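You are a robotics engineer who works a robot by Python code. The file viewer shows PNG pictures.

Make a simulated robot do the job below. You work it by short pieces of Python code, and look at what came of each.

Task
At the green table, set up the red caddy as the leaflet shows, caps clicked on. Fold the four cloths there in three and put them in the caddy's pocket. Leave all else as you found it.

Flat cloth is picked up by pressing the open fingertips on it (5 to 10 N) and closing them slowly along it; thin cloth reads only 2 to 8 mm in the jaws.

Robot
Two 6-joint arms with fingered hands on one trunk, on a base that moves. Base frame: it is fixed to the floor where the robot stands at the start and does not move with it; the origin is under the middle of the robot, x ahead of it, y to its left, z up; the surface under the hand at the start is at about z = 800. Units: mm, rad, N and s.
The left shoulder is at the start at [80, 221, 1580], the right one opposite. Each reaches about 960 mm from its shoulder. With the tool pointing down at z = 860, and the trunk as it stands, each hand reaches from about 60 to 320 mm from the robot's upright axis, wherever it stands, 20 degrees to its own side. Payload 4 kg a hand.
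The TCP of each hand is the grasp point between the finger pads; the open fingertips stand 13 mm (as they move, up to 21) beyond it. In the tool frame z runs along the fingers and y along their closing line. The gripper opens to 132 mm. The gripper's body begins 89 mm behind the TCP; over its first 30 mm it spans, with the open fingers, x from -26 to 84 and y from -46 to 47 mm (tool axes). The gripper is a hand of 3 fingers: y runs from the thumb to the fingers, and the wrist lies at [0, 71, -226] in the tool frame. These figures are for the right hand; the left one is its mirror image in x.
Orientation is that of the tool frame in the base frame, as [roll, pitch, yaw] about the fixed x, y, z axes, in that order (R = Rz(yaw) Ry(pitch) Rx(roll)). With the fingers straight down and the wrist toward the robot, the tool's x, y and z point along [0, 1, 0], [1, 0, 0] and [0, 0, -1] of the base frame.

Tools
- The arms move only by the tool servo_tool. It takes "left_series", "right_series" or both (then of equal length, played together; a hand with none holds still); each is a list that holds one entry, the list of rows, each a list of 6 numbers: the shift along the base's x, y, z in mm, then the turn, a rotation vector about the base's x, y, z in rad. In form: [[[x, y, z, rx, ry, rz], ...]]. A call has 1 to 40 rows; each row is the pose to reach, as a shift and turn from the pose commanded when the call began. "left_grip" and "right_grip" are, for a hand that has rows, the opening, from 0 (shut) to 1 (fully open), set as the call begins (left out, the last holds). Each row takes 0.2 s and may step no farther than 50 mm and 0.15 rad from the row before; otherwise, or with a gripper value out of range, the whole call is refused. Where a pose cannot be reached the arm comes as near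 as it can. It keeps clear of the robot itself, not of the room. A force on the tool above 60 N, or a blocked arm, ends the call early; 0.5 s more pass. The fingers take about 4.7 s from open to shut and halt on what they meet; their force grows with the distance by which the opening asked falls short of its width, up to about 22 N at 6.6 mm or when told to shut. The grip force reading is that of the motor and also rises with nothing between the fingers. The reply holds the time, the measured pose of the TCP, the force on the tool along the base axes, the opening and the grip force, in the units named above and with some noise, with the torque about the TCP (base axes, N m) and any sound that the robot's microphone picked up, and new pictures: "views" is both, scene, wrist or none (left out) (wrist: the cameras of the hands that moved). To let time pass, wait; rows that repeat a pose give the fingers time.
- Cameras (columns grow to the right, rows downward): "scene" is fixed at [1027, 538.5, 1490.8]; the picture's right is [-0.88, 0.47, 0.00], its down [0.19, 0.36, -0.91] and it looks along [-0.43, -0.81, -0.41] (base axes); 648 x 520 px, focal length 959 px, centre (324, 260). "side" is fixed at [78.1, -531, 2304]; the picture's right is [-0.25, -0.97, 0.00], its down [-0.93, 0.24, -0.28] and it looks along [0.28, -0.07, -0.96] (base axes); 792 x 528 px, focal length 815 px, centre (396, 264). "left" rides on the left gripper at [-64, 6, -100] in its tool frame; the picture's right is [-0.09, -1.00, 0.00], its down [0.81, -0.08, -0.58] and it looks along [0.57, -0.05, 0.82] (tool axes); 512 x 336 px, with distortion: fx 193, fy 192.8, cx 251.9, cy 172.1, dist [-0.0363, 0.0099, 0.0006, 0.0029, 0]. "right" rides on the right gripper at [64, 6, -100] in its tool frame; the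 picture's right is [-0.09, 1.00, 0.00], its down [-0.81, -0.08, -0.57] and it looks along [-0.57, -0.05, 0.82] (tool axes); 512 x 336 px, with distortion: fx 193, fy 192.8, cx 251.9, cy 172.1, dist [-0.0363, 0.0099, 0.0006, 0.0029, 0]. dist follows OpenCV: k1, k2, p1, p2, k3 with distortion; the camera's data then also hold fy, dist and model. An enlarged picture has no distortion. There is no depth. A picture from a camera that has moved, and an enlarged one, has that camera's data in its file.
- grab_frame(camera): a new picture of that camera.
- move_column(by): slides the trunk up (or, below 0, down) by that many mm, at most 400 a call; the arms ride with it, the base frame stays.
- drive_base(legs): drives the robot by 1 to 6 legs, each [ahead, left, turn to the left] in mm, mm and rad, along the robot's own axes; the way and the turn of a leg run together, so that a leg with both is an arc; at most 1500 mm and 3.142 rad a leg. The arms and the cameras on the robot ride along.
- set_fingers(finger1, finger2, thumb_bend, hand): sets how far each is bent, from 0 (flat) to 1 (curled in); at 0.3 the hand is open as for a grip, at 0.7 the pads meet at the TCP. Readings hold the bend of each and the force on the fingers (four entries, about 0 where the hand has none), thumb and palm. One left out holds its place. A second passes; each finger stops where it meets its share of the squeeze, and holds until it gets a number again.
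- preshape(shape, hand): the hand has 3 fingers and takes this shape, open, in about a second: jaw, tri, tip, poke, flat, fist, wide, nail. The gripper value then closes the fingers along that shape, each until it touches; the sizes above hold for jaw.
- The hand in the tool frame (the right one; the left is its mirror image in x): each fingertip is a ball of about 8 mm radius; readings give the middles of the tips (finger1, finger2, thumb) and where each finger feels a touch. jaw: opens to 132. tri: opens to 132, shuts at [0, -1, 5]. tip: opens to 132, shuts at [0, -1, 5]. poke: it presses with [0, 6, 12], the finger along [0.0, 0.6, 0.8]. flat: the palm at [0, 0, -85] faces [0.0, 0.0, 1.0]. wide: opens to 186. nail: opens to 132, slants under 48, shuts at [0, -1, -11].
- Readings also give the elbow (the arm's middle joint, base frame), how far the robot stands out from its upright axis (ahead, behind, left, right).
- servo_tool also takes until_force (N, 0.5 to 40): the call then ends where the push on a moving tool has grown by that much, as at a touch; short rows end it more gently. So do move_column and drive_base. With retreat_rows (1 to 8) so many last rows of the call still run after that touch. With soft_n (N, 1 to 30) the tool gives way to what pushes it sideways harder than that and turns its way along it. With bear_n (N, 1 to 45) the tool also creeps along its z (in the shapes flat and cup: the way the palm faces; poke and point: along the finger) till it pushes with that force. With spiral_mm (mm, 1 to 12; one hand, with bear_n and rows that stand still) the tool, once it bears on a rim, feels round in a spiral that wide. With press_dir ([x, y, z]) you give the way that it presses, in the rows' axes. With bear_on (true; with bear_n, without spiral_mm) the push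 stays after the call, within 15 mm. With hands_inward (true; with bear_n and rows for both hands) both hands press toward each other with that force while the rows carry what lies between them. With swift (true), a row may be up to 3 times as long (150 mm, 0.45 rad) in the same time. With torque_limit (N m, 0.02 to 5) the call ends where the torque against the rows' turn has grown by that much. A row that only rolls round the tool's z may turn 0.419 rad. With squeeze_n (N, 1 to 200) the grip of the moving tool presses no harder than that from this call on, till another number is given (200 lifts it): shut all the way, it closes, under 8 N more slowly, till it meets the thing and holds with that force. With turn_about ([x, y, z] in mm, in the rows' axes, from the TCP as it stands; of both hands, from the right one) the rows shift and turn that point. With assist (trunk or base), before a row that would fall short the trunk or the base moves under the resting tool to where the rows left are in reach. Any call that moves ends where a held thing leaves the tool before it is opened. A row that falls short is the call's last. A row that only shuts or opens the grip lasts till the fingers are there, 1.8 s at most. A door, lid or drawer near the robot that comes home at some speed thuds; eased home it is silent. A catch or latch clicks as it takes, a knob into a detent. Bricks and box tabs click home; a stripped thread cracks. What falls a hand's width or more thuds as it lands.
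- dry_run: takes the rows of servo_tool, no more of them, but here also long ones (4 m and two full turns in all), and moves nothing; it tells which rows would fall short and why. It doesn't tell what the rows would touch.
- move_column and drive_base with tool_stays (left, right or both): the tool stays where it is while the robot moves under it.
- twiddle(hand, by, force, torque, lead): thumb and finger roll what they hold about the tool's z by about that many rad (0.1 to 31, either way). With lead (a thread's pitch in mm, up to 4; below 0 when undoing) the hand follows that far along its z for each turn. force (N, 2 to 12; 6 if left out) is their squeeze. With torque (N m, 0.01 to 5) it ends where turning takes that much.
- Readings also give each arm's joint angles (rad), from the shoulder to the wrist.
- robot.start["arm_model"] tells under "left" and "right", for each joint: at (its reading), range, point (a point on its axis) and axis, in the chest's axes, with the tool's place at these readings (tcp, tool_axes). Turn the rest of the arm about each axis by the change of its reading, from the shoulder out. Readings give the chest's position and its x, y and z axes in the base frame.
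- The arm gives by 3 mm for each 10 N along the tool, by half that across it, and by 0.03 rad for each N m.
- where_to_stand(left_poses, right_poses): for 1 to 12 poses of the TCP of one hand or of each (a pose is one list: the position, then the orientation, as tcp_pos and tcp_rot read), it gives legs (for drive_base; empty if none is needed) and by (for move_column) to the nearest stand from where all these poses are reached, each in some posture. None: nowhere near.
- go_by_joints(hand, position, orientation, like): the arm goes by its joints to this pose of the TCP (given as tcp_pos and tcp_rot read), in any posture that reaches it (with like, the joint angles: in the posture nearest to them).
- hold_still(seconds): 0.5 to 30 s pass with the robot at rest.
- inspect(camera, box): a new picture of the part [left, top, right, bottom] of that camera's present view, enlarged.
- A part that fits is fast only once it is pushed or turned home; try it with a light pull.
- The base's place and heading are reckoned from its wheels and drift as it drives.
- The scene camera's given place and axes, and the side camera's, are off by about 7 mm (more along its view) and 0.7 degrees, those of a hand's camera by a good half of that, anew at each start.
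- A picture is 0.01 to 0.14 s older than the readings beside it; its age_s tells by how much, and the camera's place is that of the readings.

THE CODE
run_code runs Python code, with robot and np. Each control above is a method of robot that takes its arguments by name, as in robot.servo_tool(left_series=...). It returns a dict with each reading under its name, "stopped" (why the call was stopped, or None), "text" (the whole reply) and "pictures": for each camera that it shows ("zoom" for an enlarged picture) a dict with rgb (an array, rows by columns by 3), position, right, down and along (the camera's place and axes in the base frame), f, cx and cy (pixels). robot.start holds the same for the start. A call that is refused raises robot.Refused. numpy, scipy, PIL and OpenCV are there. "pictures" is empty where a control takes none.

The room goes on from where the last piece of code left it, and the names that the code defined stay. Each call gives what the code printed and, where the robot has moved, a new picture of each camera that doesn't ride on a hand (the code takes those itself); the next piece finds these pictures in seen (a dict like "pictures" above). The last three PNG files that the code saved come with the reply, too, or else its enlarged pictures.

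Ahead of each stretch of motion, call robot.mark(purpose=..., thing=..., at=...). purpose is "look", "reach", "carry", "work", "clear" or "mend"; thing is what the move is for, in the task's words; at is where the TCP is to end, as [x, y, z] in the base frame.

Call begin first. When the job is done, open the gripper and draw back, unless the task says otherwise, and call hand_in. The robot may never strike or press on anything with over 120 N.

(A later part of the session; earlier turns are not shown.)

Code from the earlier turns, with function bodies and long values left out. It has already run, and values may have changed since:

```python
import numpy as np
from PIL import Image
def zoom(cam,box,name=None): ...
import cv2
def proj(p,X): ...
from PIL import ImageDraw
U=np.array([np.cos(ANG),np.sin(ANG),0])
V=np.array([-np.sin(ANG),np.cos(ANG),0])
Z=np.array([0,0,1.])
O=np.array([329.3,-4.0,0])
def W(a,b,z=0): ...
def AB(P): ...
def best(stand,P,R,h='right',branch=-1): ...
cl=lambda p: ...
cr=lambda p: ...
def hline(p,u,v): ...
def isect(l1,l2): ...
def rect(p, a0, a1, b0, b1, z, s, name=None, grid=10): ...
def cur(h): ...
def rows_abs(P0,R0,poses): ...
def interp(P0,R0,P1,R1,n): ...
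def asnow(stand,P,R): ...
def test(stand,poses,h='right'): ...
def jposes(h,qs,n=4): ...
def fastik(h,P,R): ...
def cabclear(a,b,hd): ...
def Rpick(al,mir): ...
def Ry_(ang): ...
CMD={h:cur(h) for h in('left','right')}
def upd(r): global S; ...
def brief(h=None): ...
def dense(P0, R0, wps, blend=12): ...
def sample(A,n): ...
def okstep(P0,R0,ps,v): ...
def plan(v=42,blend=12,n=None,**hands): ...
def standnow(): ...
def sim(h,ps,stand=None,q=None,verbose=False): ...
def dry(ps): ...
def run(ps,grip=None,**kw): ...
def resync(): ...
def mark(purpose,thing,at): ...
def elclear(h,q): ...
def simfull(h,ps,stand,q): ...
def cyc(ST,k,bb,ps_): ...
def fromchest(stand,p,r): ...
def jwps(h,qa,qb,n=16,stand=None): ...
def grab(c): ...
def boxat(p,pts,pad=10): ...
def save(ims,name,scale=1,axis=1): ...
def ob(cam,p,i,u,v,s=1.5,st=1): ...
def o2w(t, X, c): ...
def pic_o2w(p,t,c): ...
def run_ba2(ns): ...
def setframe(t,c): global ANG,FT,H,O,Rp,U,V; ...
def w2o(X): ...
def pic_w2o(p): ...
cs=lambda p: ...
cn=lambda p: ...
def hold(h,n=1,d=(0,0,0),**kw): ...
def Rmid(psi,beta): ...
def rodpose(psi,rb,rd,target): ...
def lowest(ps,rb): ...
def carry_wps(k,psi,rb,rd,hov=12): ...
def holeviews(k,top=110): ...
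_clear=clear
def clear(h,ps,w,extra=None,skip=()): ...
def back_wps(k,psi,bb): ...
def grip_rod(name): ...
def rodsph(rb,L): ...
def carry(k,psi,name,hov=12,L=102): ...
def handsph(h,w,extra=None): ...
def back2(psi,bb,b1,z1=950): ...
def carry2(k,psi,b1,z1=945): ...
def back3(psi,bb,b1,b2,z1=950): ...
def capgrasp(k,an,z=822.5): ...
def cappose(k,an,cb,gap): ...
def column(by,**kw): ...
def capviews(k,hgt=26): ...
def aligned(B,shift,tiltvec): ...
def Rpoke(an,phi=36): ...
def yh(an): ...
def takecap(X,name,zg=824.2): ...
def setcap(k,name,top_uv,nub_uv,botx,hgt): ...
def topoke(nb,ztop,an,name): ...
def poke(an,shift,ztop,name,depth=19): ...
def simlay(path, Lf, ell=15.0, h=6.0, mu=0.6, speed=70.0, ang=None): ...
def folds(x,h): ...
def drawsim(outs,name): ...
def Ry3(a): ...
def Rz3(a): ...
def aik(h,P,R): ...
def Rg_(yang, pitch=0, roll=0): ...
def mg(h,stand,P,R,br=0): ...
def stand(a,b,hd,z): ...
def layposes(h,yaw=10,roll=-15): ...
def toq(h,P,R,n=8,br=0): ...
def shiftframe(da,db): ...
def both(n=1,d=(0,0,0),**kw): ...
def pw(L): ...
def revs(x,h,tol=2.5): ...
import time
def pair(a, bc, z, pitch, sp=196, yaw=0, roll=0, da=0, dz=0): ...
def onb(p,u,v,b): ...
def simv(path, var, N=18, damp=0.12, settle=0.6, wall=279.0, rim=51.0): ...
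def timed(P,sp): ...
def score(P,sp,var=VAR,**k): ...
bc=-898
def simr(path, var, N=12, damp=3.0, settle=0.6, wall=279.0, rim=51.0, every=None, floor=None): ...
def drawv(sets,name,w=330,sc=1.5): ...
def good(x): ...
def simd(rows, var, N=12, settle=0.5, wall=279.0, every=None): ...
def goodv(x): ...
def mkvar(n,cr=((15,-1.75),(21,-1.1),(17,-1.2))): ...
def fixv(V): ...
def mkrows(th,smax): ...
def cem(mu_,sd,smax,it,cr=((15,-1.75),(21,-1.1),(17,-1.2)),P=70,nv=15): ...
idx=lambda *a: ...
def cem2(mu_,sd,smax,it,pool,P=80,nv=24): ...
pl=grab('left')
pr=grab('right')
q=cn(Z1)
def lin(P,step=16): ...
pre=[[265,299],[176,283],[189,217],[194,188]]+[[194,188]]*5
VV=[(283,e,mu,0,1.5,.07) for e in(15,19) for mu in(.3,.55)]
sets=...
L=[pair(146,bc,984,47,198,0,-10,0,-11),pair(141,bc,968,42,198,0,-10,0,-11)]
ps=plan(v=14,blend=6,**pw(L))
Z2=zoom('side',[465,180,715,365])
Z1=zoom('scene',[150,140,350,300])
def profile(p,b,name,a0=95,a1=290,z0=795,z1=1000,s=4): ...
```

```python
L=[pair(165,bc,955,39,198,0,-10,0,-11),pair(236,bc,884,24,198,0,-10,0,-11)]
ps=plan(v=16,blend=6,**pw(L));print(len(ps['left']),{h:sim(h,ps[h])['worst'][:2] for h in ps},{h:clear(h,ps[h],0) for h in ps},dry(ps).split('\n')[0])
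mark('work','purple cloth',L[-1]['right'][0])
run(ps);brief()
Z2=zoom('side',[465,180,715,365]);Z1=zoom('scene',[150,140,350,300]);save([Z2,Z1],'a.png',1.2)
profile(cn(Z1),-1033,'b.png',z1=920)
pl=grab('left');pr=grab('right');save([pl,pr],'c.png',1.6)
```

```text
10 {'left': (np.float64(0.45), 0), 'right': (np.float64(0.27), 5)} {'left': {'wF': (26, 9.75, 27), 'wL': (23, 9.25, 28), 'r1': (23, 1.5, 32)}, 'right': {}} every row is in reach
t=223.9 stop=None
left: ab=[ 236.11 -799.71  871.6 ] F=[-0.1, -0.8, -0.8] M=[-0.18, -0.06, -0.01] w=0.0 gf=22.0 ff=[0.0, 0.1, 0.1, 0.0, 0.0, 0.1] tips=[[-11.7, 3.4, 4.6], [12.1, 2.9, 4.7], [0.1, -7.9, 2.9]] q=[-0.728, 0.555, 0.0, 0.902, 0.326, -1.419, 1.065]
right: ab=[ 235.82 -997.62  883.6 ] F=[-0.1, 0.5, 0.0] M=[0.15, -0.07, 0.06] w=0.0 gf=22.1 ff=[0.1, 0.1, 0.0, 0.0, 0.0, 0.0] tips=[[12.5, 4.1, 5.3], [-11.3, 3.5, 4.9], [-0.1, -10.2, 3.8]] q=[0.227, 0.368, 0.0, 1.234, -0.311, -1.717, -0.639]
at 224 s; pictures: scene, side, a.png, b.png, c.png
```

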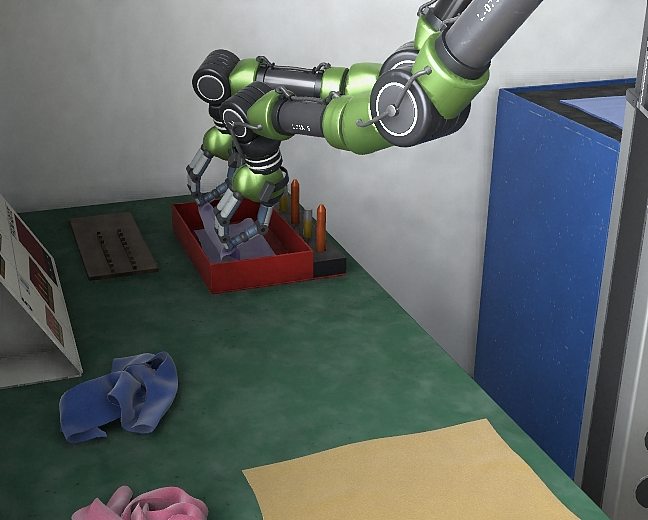

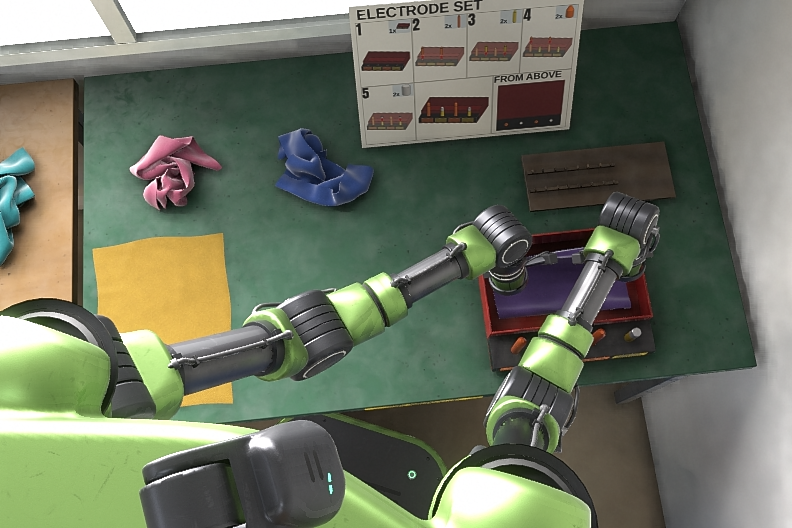

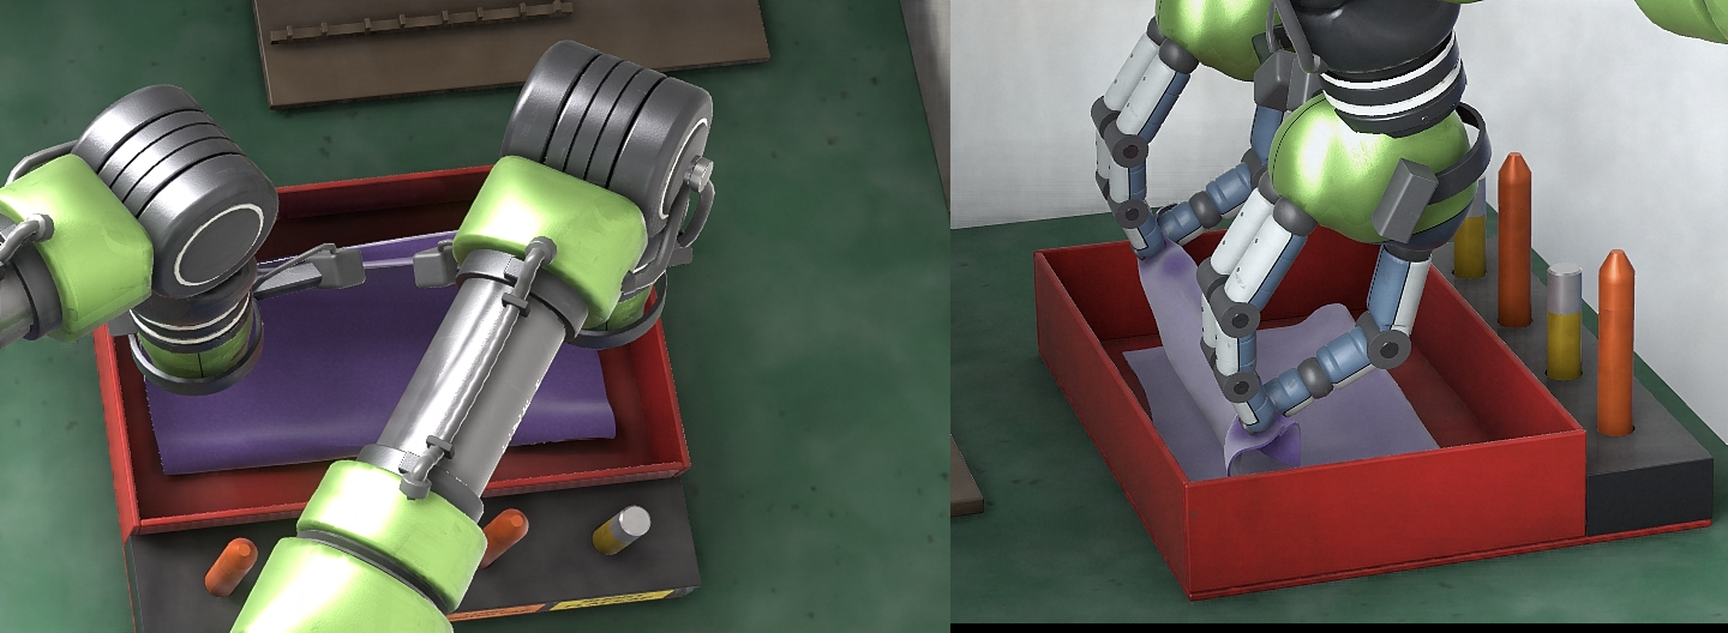

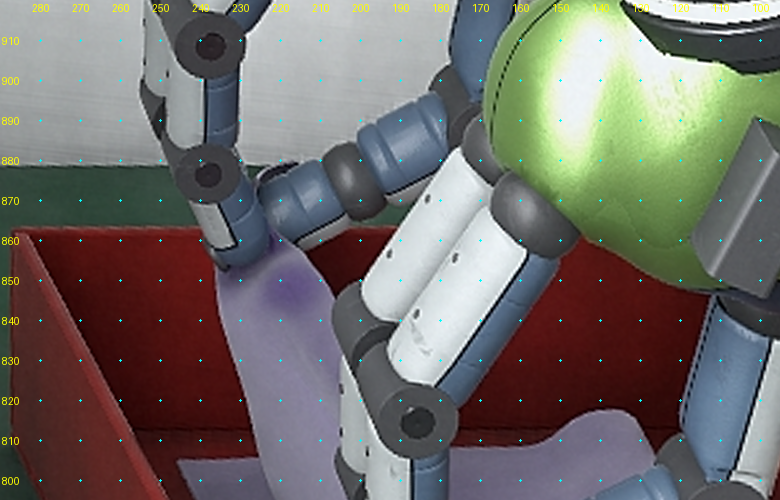

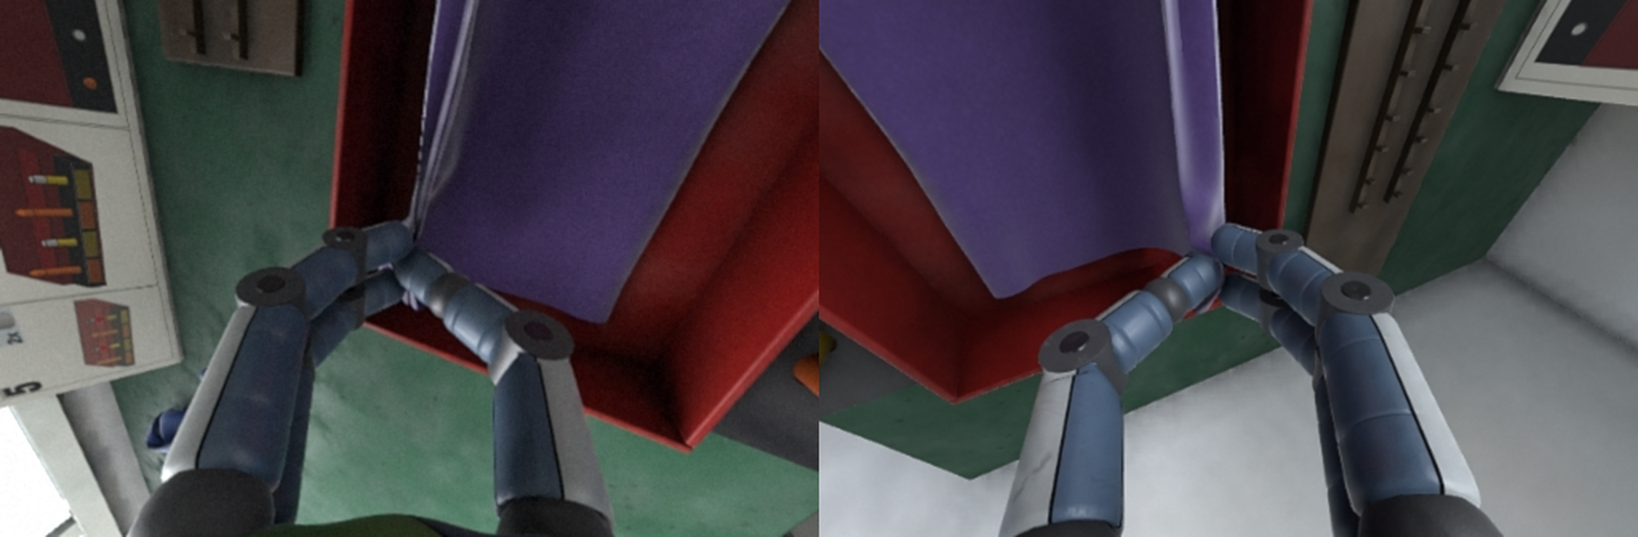

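```python
x,y,hd,zc=standnow();print(zc)
for z in(1420,1440,1460,1480):
    print(z,[((p,r),[round(float(mg(h,(x,y,hd,z),*pair(183,bc,828,p,198,0,r,14,0)[h])),2) for h in('left','right')]) for p in(0,8) for r in(0,-5,-10,-14)])
for p,r in((0,-5),(8,-10),(0,-14)): print({h:_clear(h,[pair(183,bc,828,p,198,0,r,14,0)[h]],40) for h in CMD})
```

```text
1479.8
1420 [((0, 0), [-1.0, 0.0]), ((0, -5), [0.04, 0.0]), ((0, -10), [0.2, 0.01]), ((0, -14), [0.32, 0.02]), ((8, 0), [0.07, 0.03]), ((8, -5), [0.26, 0.05]), ((8, -10), [0.41, 0.07]), ((8, -14), [0.43, 0.09])]
1440 [((0, 0), [-1.0, 0.07]), ((0, -5), [-1.0, 0.07]), ((0, -10), [0.07, 0.07]), ((0, -14), [0.19, 0.08]), ((8, 0), [-1.0, 0.1]), ((8, -5), [0.13, 0.11]), ((8, -10), [0.3, 0.13]), ((8, -14), [0.42, 0.15])]
1460 [((0, 0), [-1.0, 0.16]), ((0, -5), [-1.0, 0.14]), ((0, -10), [-1.0, 0.14]), ((0, -14), [0.04, 0.15]), ((8, 0), [-1.0, 0.16]), ((8, -5), [-0.01, 0.17]), ((8, -10), [0.16, 0.19]), ((8, -14), [0.28, 0.2])]
1480 [((0, 0), [-1.0, 0.01]), ((0, -5), [-1.0, 0.12]), ((0, -10), [-1.0, 0.21]), ((0, -14), [-1.0, 0.22]), ((8, 0), [-1.0, 0.24]), ((8, -5), [-1.0, 0.24]), ((8, -10), [0.01, 0.25]), ((8, -14), [0.13, 0.27])]
{'left': {'table': (13, 0, 28), 'wF': (24, 0, 22), 'wL': (15, 0, 25)}, 'right': {'table': (13, 0, 18), 'wN': (20, 0, 32)}}
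{'left': {'table': (11, 0, 38), 'wN': (26, 0, 32), 'wL': (13, 0, 23)}, 'right': {'table': (11, 0, 38), 'block': (27, 0, 32), 'wN': (12, 0, 32)}}
{'left': {'table': (11, 0, 28), 'wF': (23, 0, 22), 'wL': (9, 0, 22)}, 'right': {'table': (11, 0, 18), 'wN': (20, 0, 32)}}
at 224 s; pictures: none, as the robot has not moved
```

```python
mark('work','purple cloth',W(184,bc-99,829))
column(-16)
L=[pair(222,bc,852,19,198,0,-10.5,5,-7),pair(200,bc,839,13,198,0,-11,10,-3),pair(184,bc,830,9,198,0,-11,14,0)]
ps=plan(v=13,blend=4,**pw(L));print(len(ps['left']),{h:sim(h,ps[h])['worst'][:2] for h in ps},{h:clear(h,ps[h],0) for h in ps},dry(ps).split('\n')[0])
run(ps);brief()
Z2=zoom('side',[465,180,715,365]);Z1=zoom('scene',[150,140,350,300]);save([Z2,Z1],'a.png',1.2)
profile(cn(Z1),-1033,'b.png',z1=920)
pl=grab('left');pr=grab('right');save([pl,pr],'c.png',1.6)
```

```text
8 {'left': (np.float64(0.57), 5), 'right': (np.float64(0.21), 7)} {'left': {'table': (15, 7.5, 28), 'wF': (16, 0.0, 25), 'wL': (13, 2.75, 25)}, 'right': {'table': (15, 7.5, 18), 'wN': (19, 7.75, 32), 'wF': (24, 0.0, 17)}} every row is in reach
t=227.1 stop=None
left: ab=[ 197.88 -799.52  829.9 ] F=[0.1, -0.9, 0.5] M=[-0.21, 0.03, 0.0] w=0.0 gf=21.8 ff=[0.0, 0.0, 0.0, 0.1, 0.1, 0.1] tips=[[-11.7, 3.4, 4.6], [12.1, 2.9, 4.7], [0.1, -7.9, 2.9]] q=[-0.688, 0.641, 0.0, 0.67, 0.56, -1.445, 0.929]
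right: ab=[ 184.05 -997.38  829.8 ] F=[0.5, 1.9, 0.3] M=[0.06, -0.02, -0.01] w=0.0 gf=21.9 ff=[0.0, 0.0, 0.1, 0.0, 0.0, 0.0] tips=[[12.5, 4.1, 5.3], [-11.3, 3.5, 4.9], [-0.1, -10.2, 3.8]] q=[0.211, 0.412, 0.0, 1.052, -0.457, -1.806, -0.586]
at 227 s; pictures: scene, side, a.png, b.png, c.png
```

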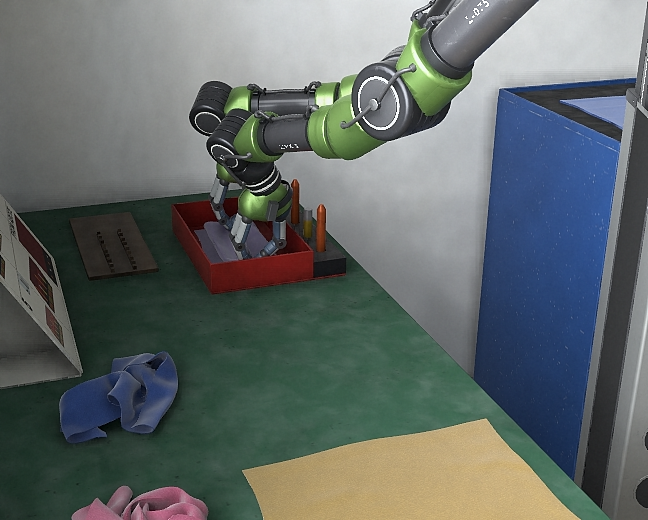

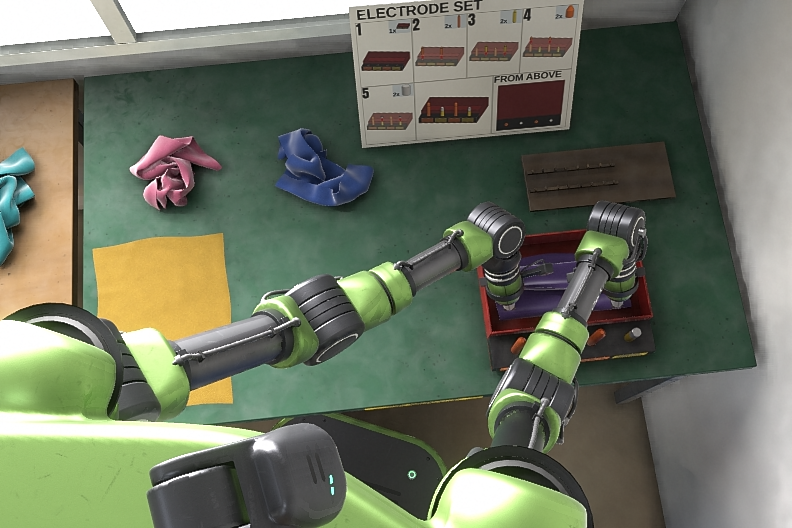

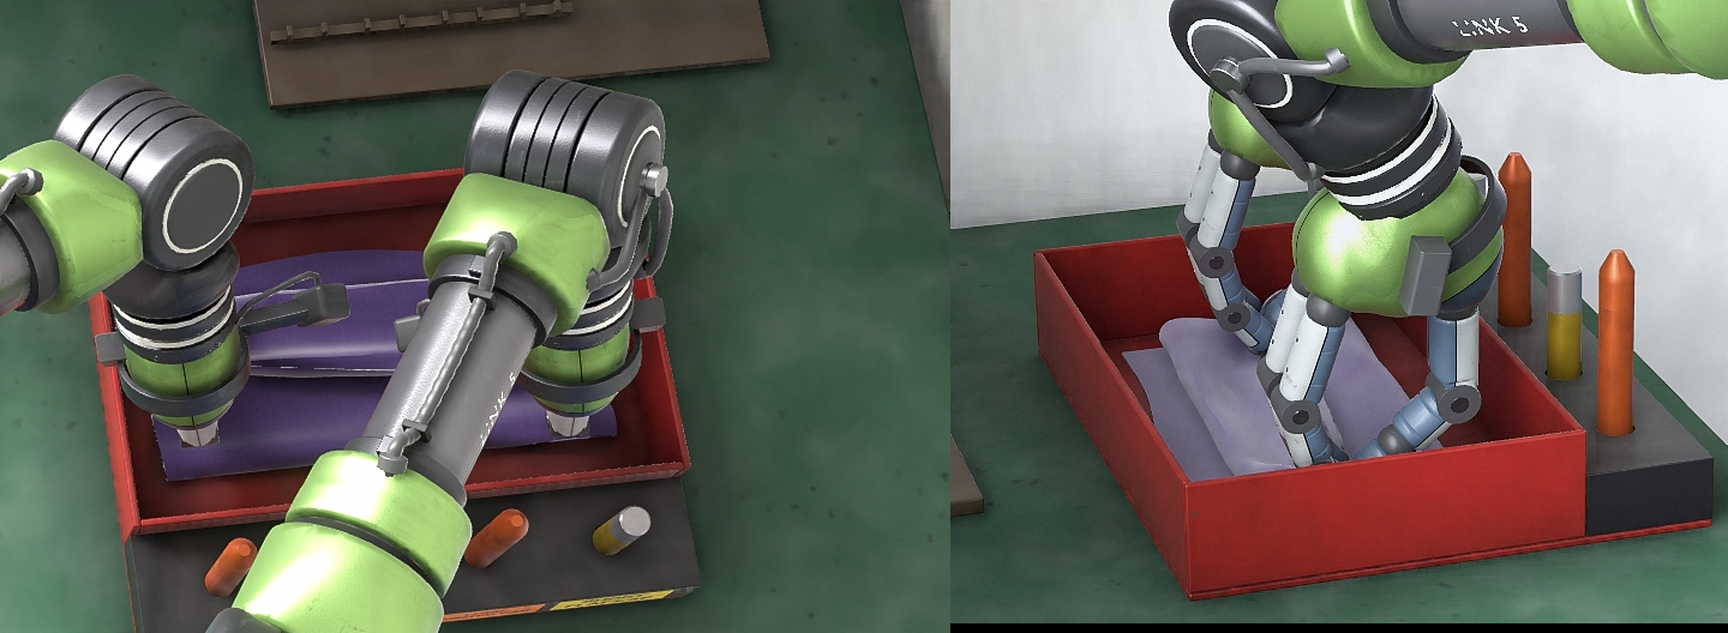

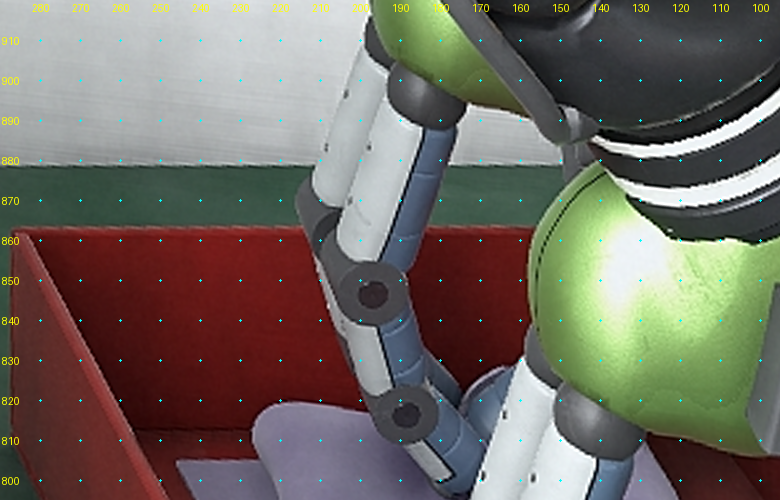

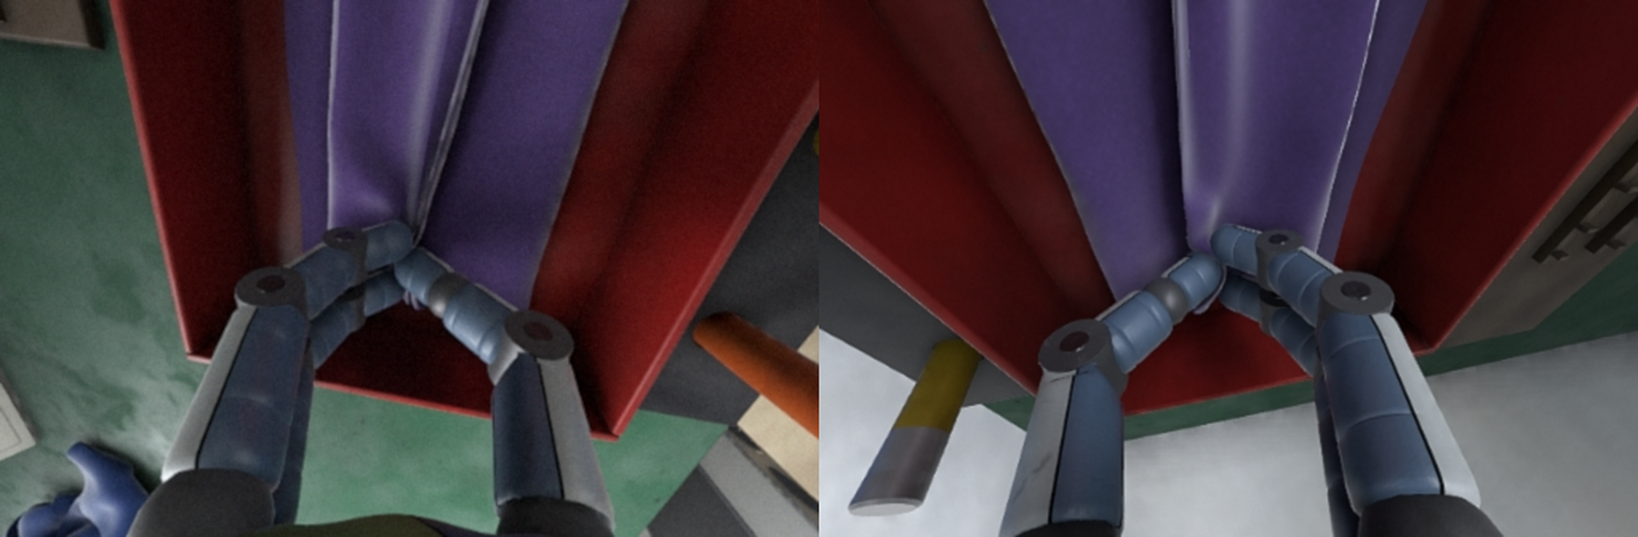

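```python
mark('clear','purple cloth',cur('right')[0])
both(3,d=-4*U,grip={'left':.19,'right':.19});brief()
Z2=zoom('side',[465,180,715,365]);Z1=zoom('scene',[150,140,350,300]);save([Z2,Z1],'a.png',1.2)
pl=grab('left');pr=grab('right');save([pl,pr],'c.png',1.6)
zl=zoom('left',[150,0,400,230]);zr=zoom('right',[110,0,360,230]);save([zl,zr],'b.png',1.8)
```

```text
t=228.4 stop=None
left: ab=[ 194.04 -798.16  829.8 ] F=[1.1, 1.4, -0.8] M=[-0.23, 0.15, -0.02] w=24.4 gf=0.0 ff=[0.1, 0.0, 0.0, 0.0, 0.1, 0.0] tips=[[-12.3, 20.4, 5.0], [11.8, 20.8, 5.7], [0.2, -22.5, 4.3]] q=[-0.693, 0.625, 0.0, 0.696, 0.56, -1.452, 0.939]
right: ab=[ 179.62 -997.52  829.7 ] F=[0.0, 0.0, 0.1] M=[0.0, -0.01, -0.01] w=25.2 gf=0.1 ff=[0.1, 0.0, 0.1, 0.1, 0.0, 0.1] tips=[[12.1, 21.1, 6.3], [-12.3, 21.0, 4.5], [0.2, -22.7, 4.8]] q=[0.216, 0.4, 0.0, 1.07, -0.461, -1.81, -0.593]
at 228 s; pictures: scene, side, a.png, c.png, b.png
```

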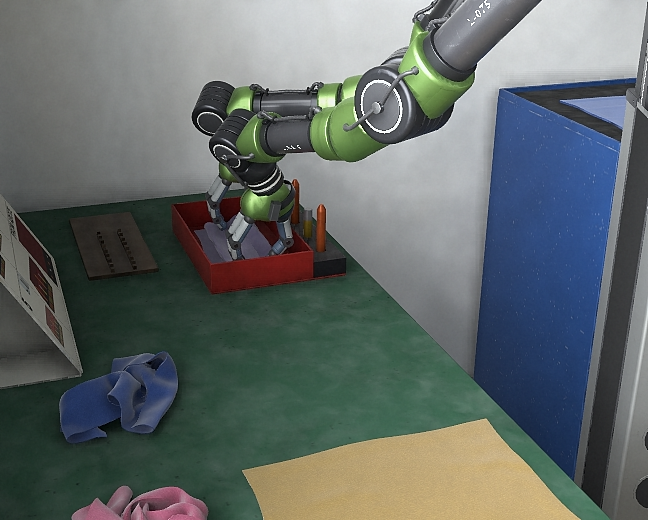

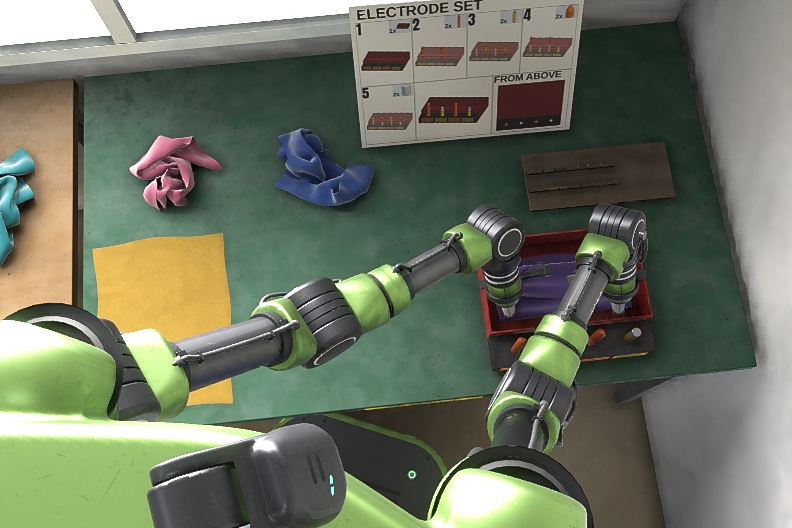

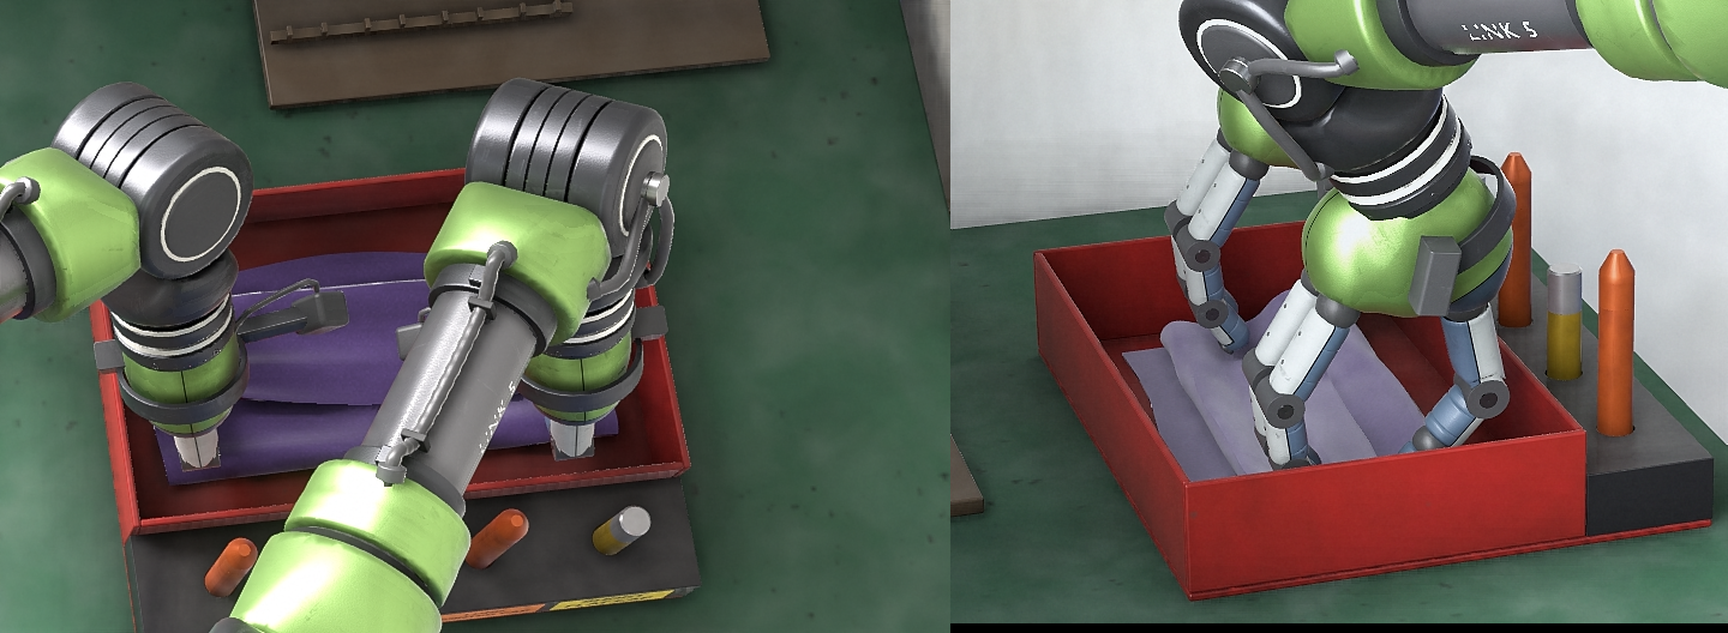

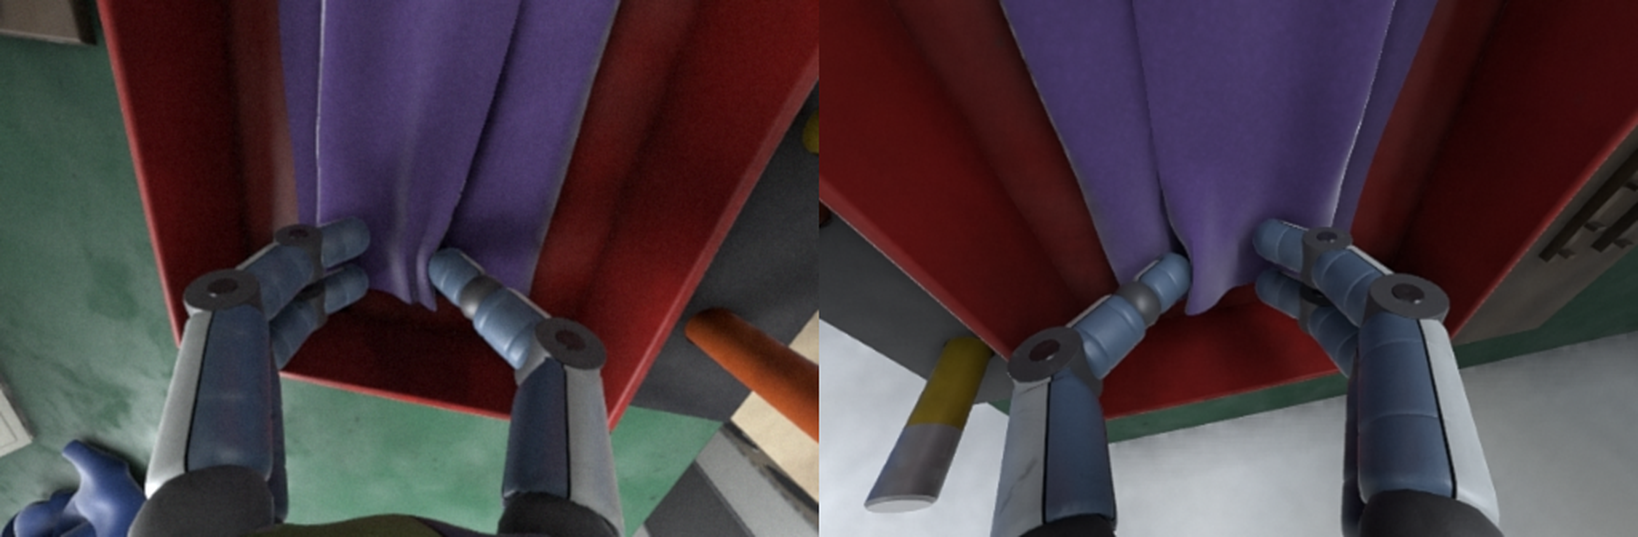

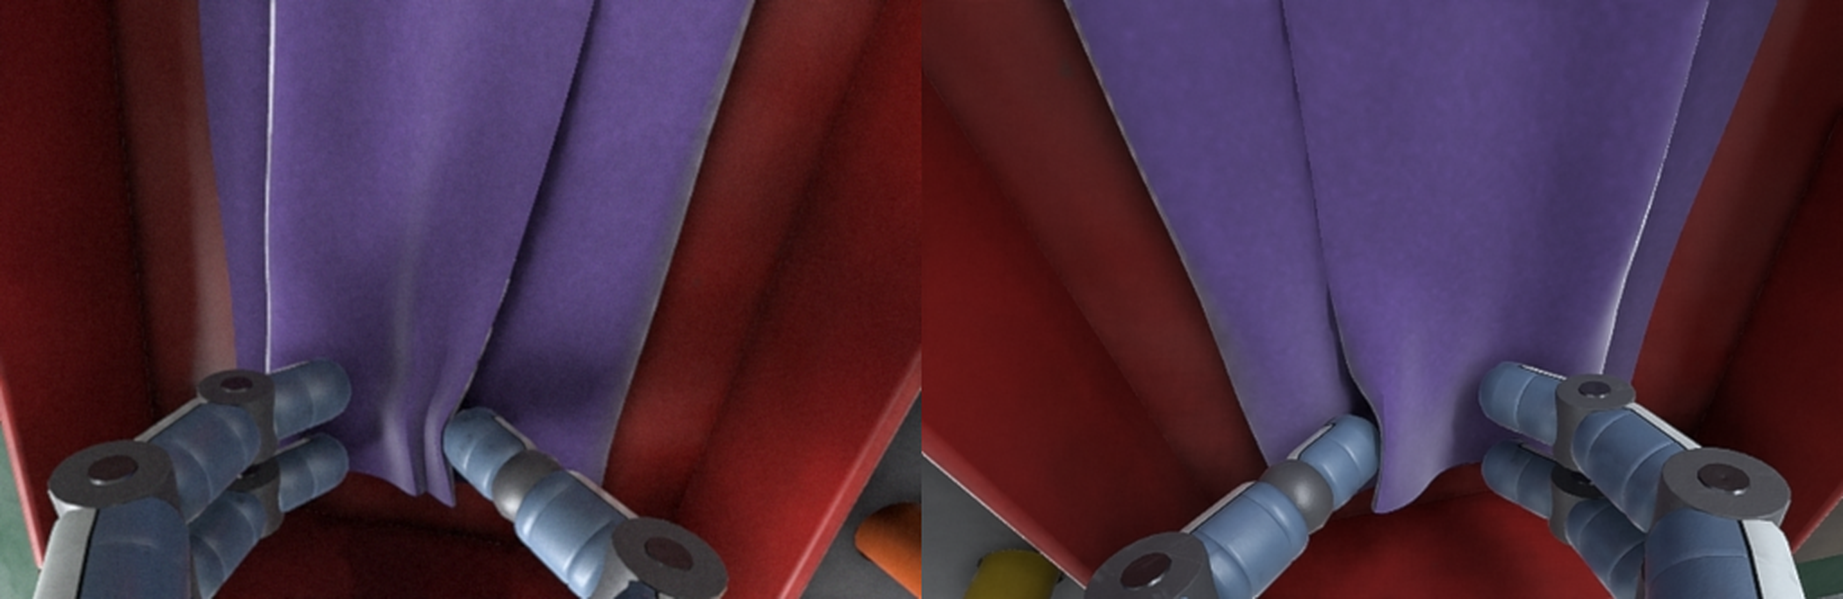

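```python
L=[pair(174,bc,846,10,198,0,-11,14,0),pair(195,bc,900,22,200,0,-10,8,0),pair(205,bc+15,975,40,204,0,-8,0,0)]
ps=plan(v=30,blend=6,**pw(L));print(len(ps['left']),{h:sim(h,ps[h])['worst'][:2] for h in ps},{h:clear(h,ps[h],37) for h in ps},dry(ps).split('\n')[0])
```

```text
8 {'left': (np.float64(0.3), 7), 'right': (np.float64(0.15), 2)} {'left': {'table': (16, 0.0, 38), 'wN': (23, 0.0, 32), 'wL': (13, 0.0, 25)}, 'right': {'table': (16, 0.0, 38), 'block': (27, 0.0, 32), 'wN': (10, 0.0, 32)}} every row is in reach
at 228 s; pictures: scene, side
```

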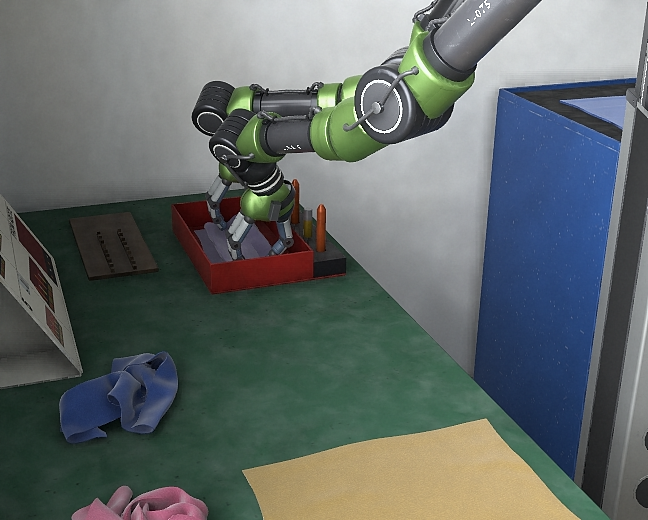

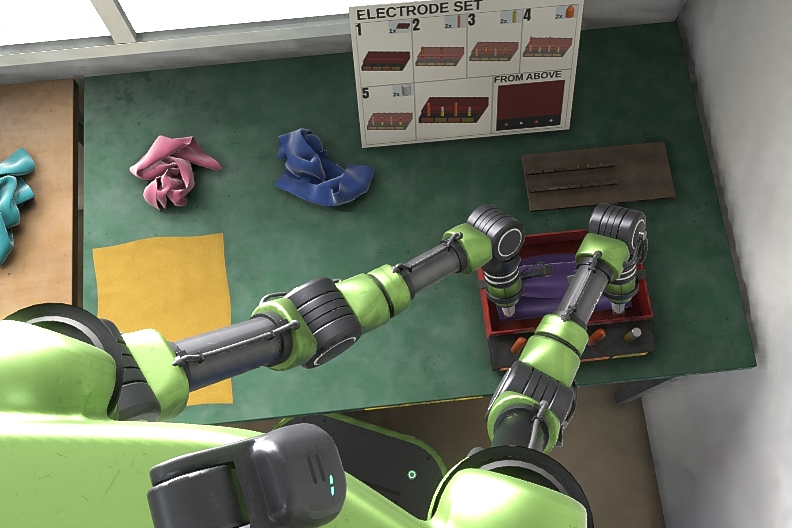

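```python
mark('clear','purple cloth',L[-1]['right'][0])
run(ps,grip={'left':.28,'right':.28});brief()
Z2=zoom('side',[465,180,715,365]);Z1=zoom('scene',[165,180,325,300]);save([Z2,Z1],'a.png',1.2)
pl=grab('left');pr=grab('right');save([pl,pr],'c.png',1.6)
```

```text
t=230.5 stop=None
left: ab=[ 204.25 -780.1   975.7 ] F=[0.6, 0.7, -0.9] M=[-0.15, -0.02, -0.05] w=36.0 gf=0.1 ff=[0.0, 0.0, 0.0, 0.0, 0.0, 0.0] tips=[[-12.4, 25.9, 5.2], [12.4, 26.5, 4.2], [-0.2, -28.2, 3.8]] q=[-0.881, 0.417, 0.0, 1.429, 0.042, -1.716, 1.297]
right: ab=[ 204.82 -985.26  975.7 ] F=[-0.4, -1.1, -0.6] M=[0.1, -0.12, 0.13] w=36.8 gf=0.2 ff=[0.1, 0.0, 0.0, 0.0, 0.0, 0.0] tips=[[12.3, 26.5, 6.4], [-11.9, 27.0, 5.9], [0.2, -28.2, 3.9]] q=[0.351, 0.192, 0.0, 1.752, -0.106, -1.845, -0.789]
at 231 s; pictures: scene, side, a.png, c.png
```

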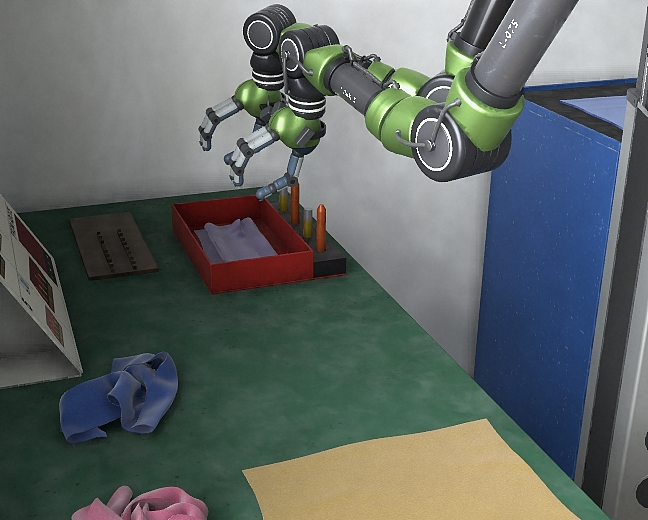

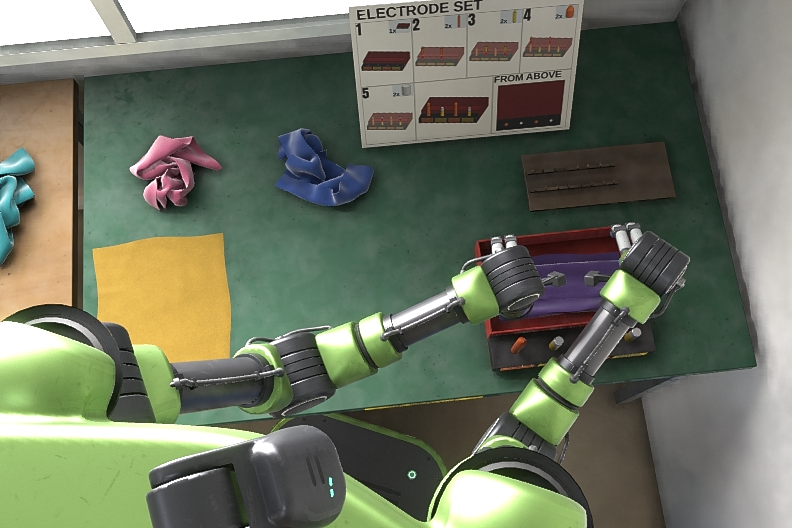

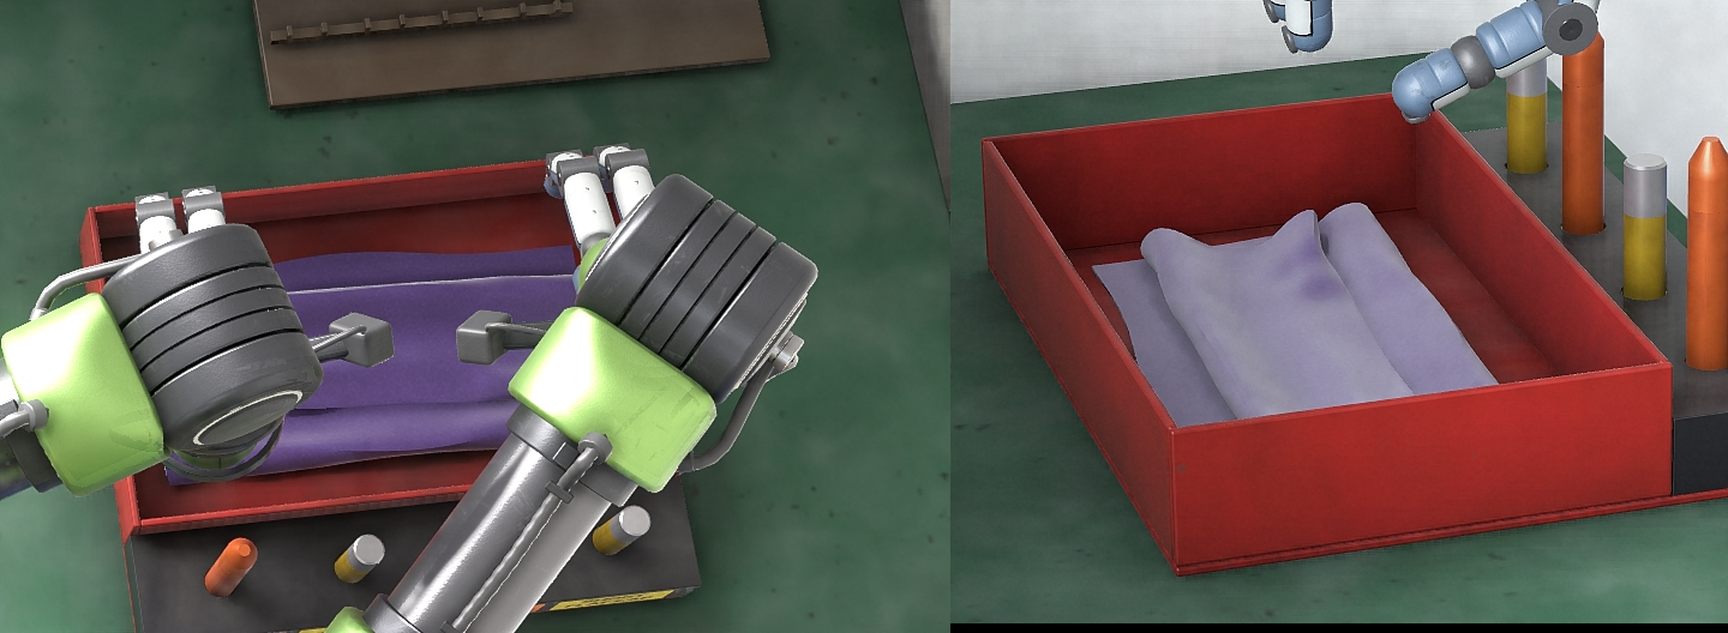

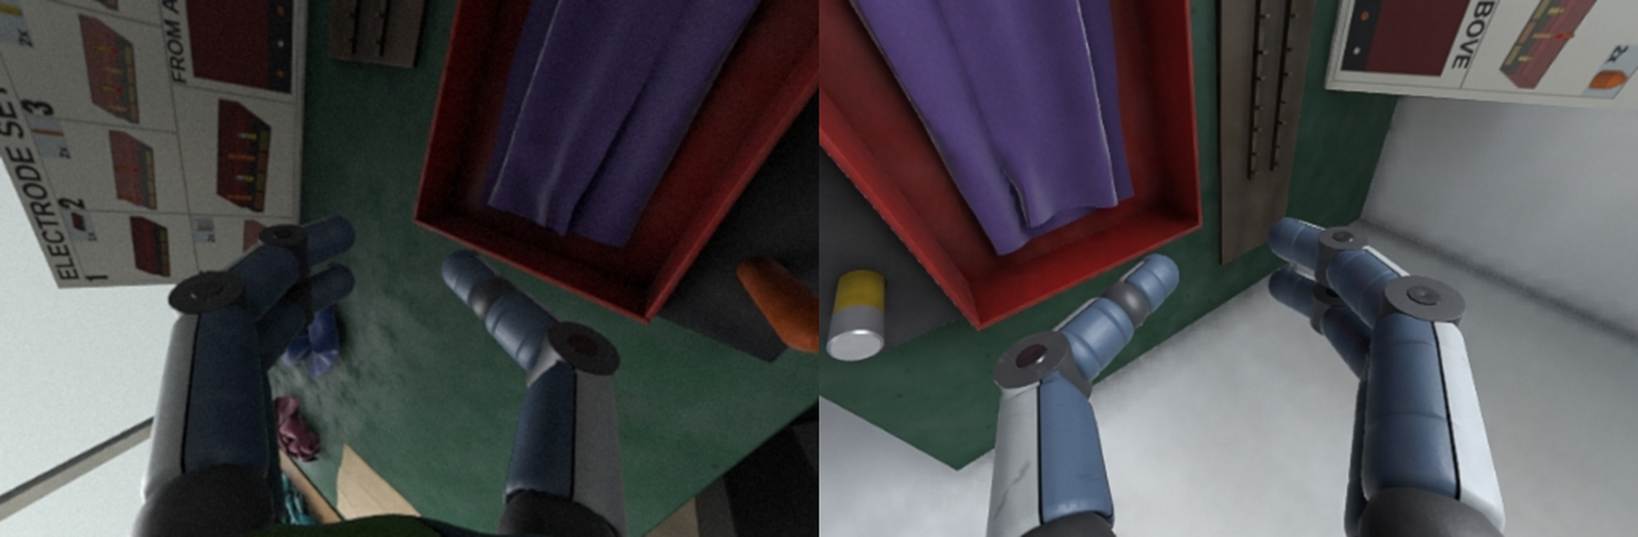

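```python
zl=zoom('left',[270,0,480,170]);zr=zoom('right',[20,0,230,170]);save([zl,zr],'a.png',2)
zc=zoom('scene',[195,210,275,265]);save([zc],'b.png',1.6)
rect(cs(Z2),100,290,-1060,-750,808,3.5,'c.png',grid=10)
```

```text
at 231 s; pictures: b.png, c.png
```

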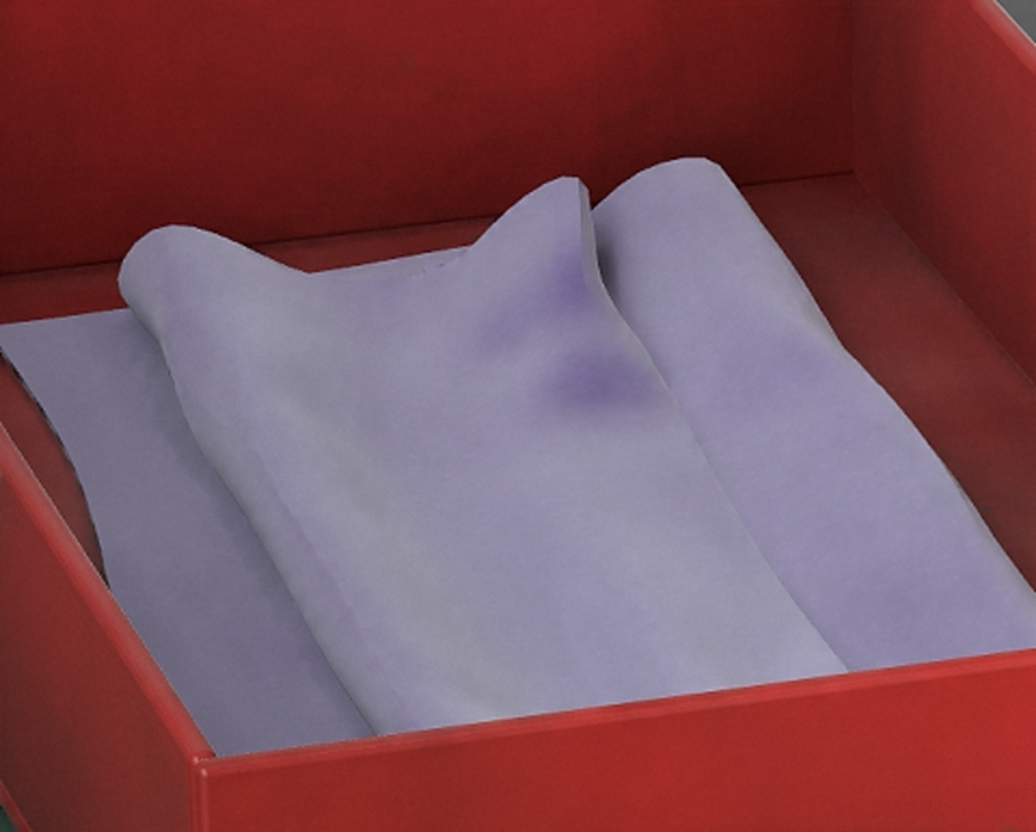

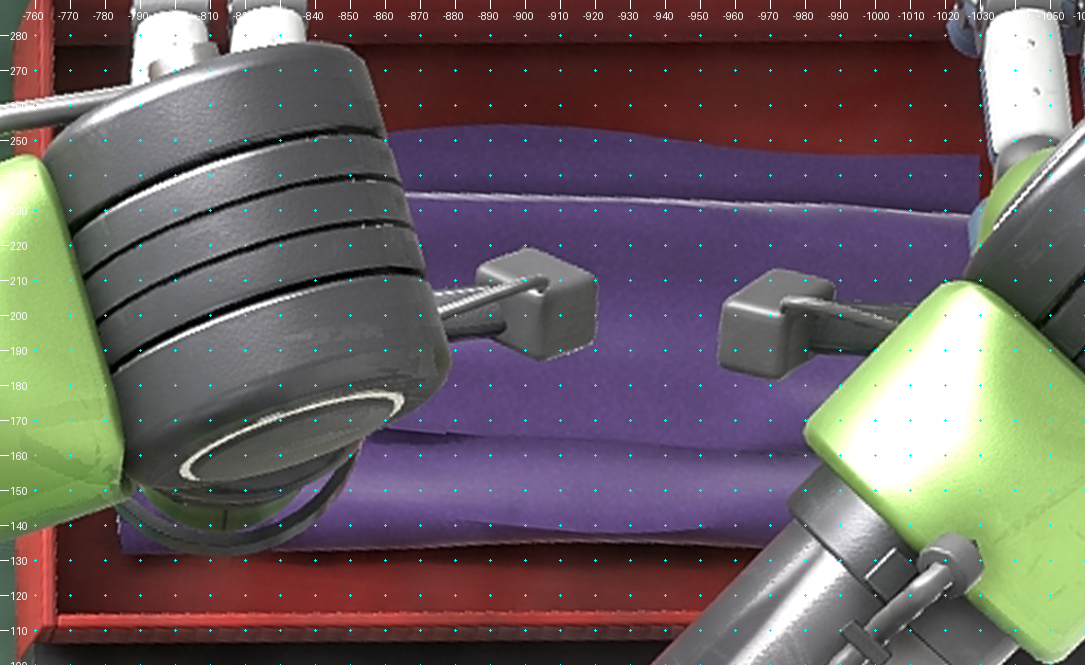

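```python
zl=zoom('left',[290,50,420,170]);zr=zoom('right',[80,50,210,170]);save([zl,zr],'d.png',2)
zl2=zoom('left',[330,0,460,90]);zr2=zoom('right',[30,0,160,90]);save([zl2,zr2],'e.png',1.7)
```

```text
at 231 s; pictures: e.png
```

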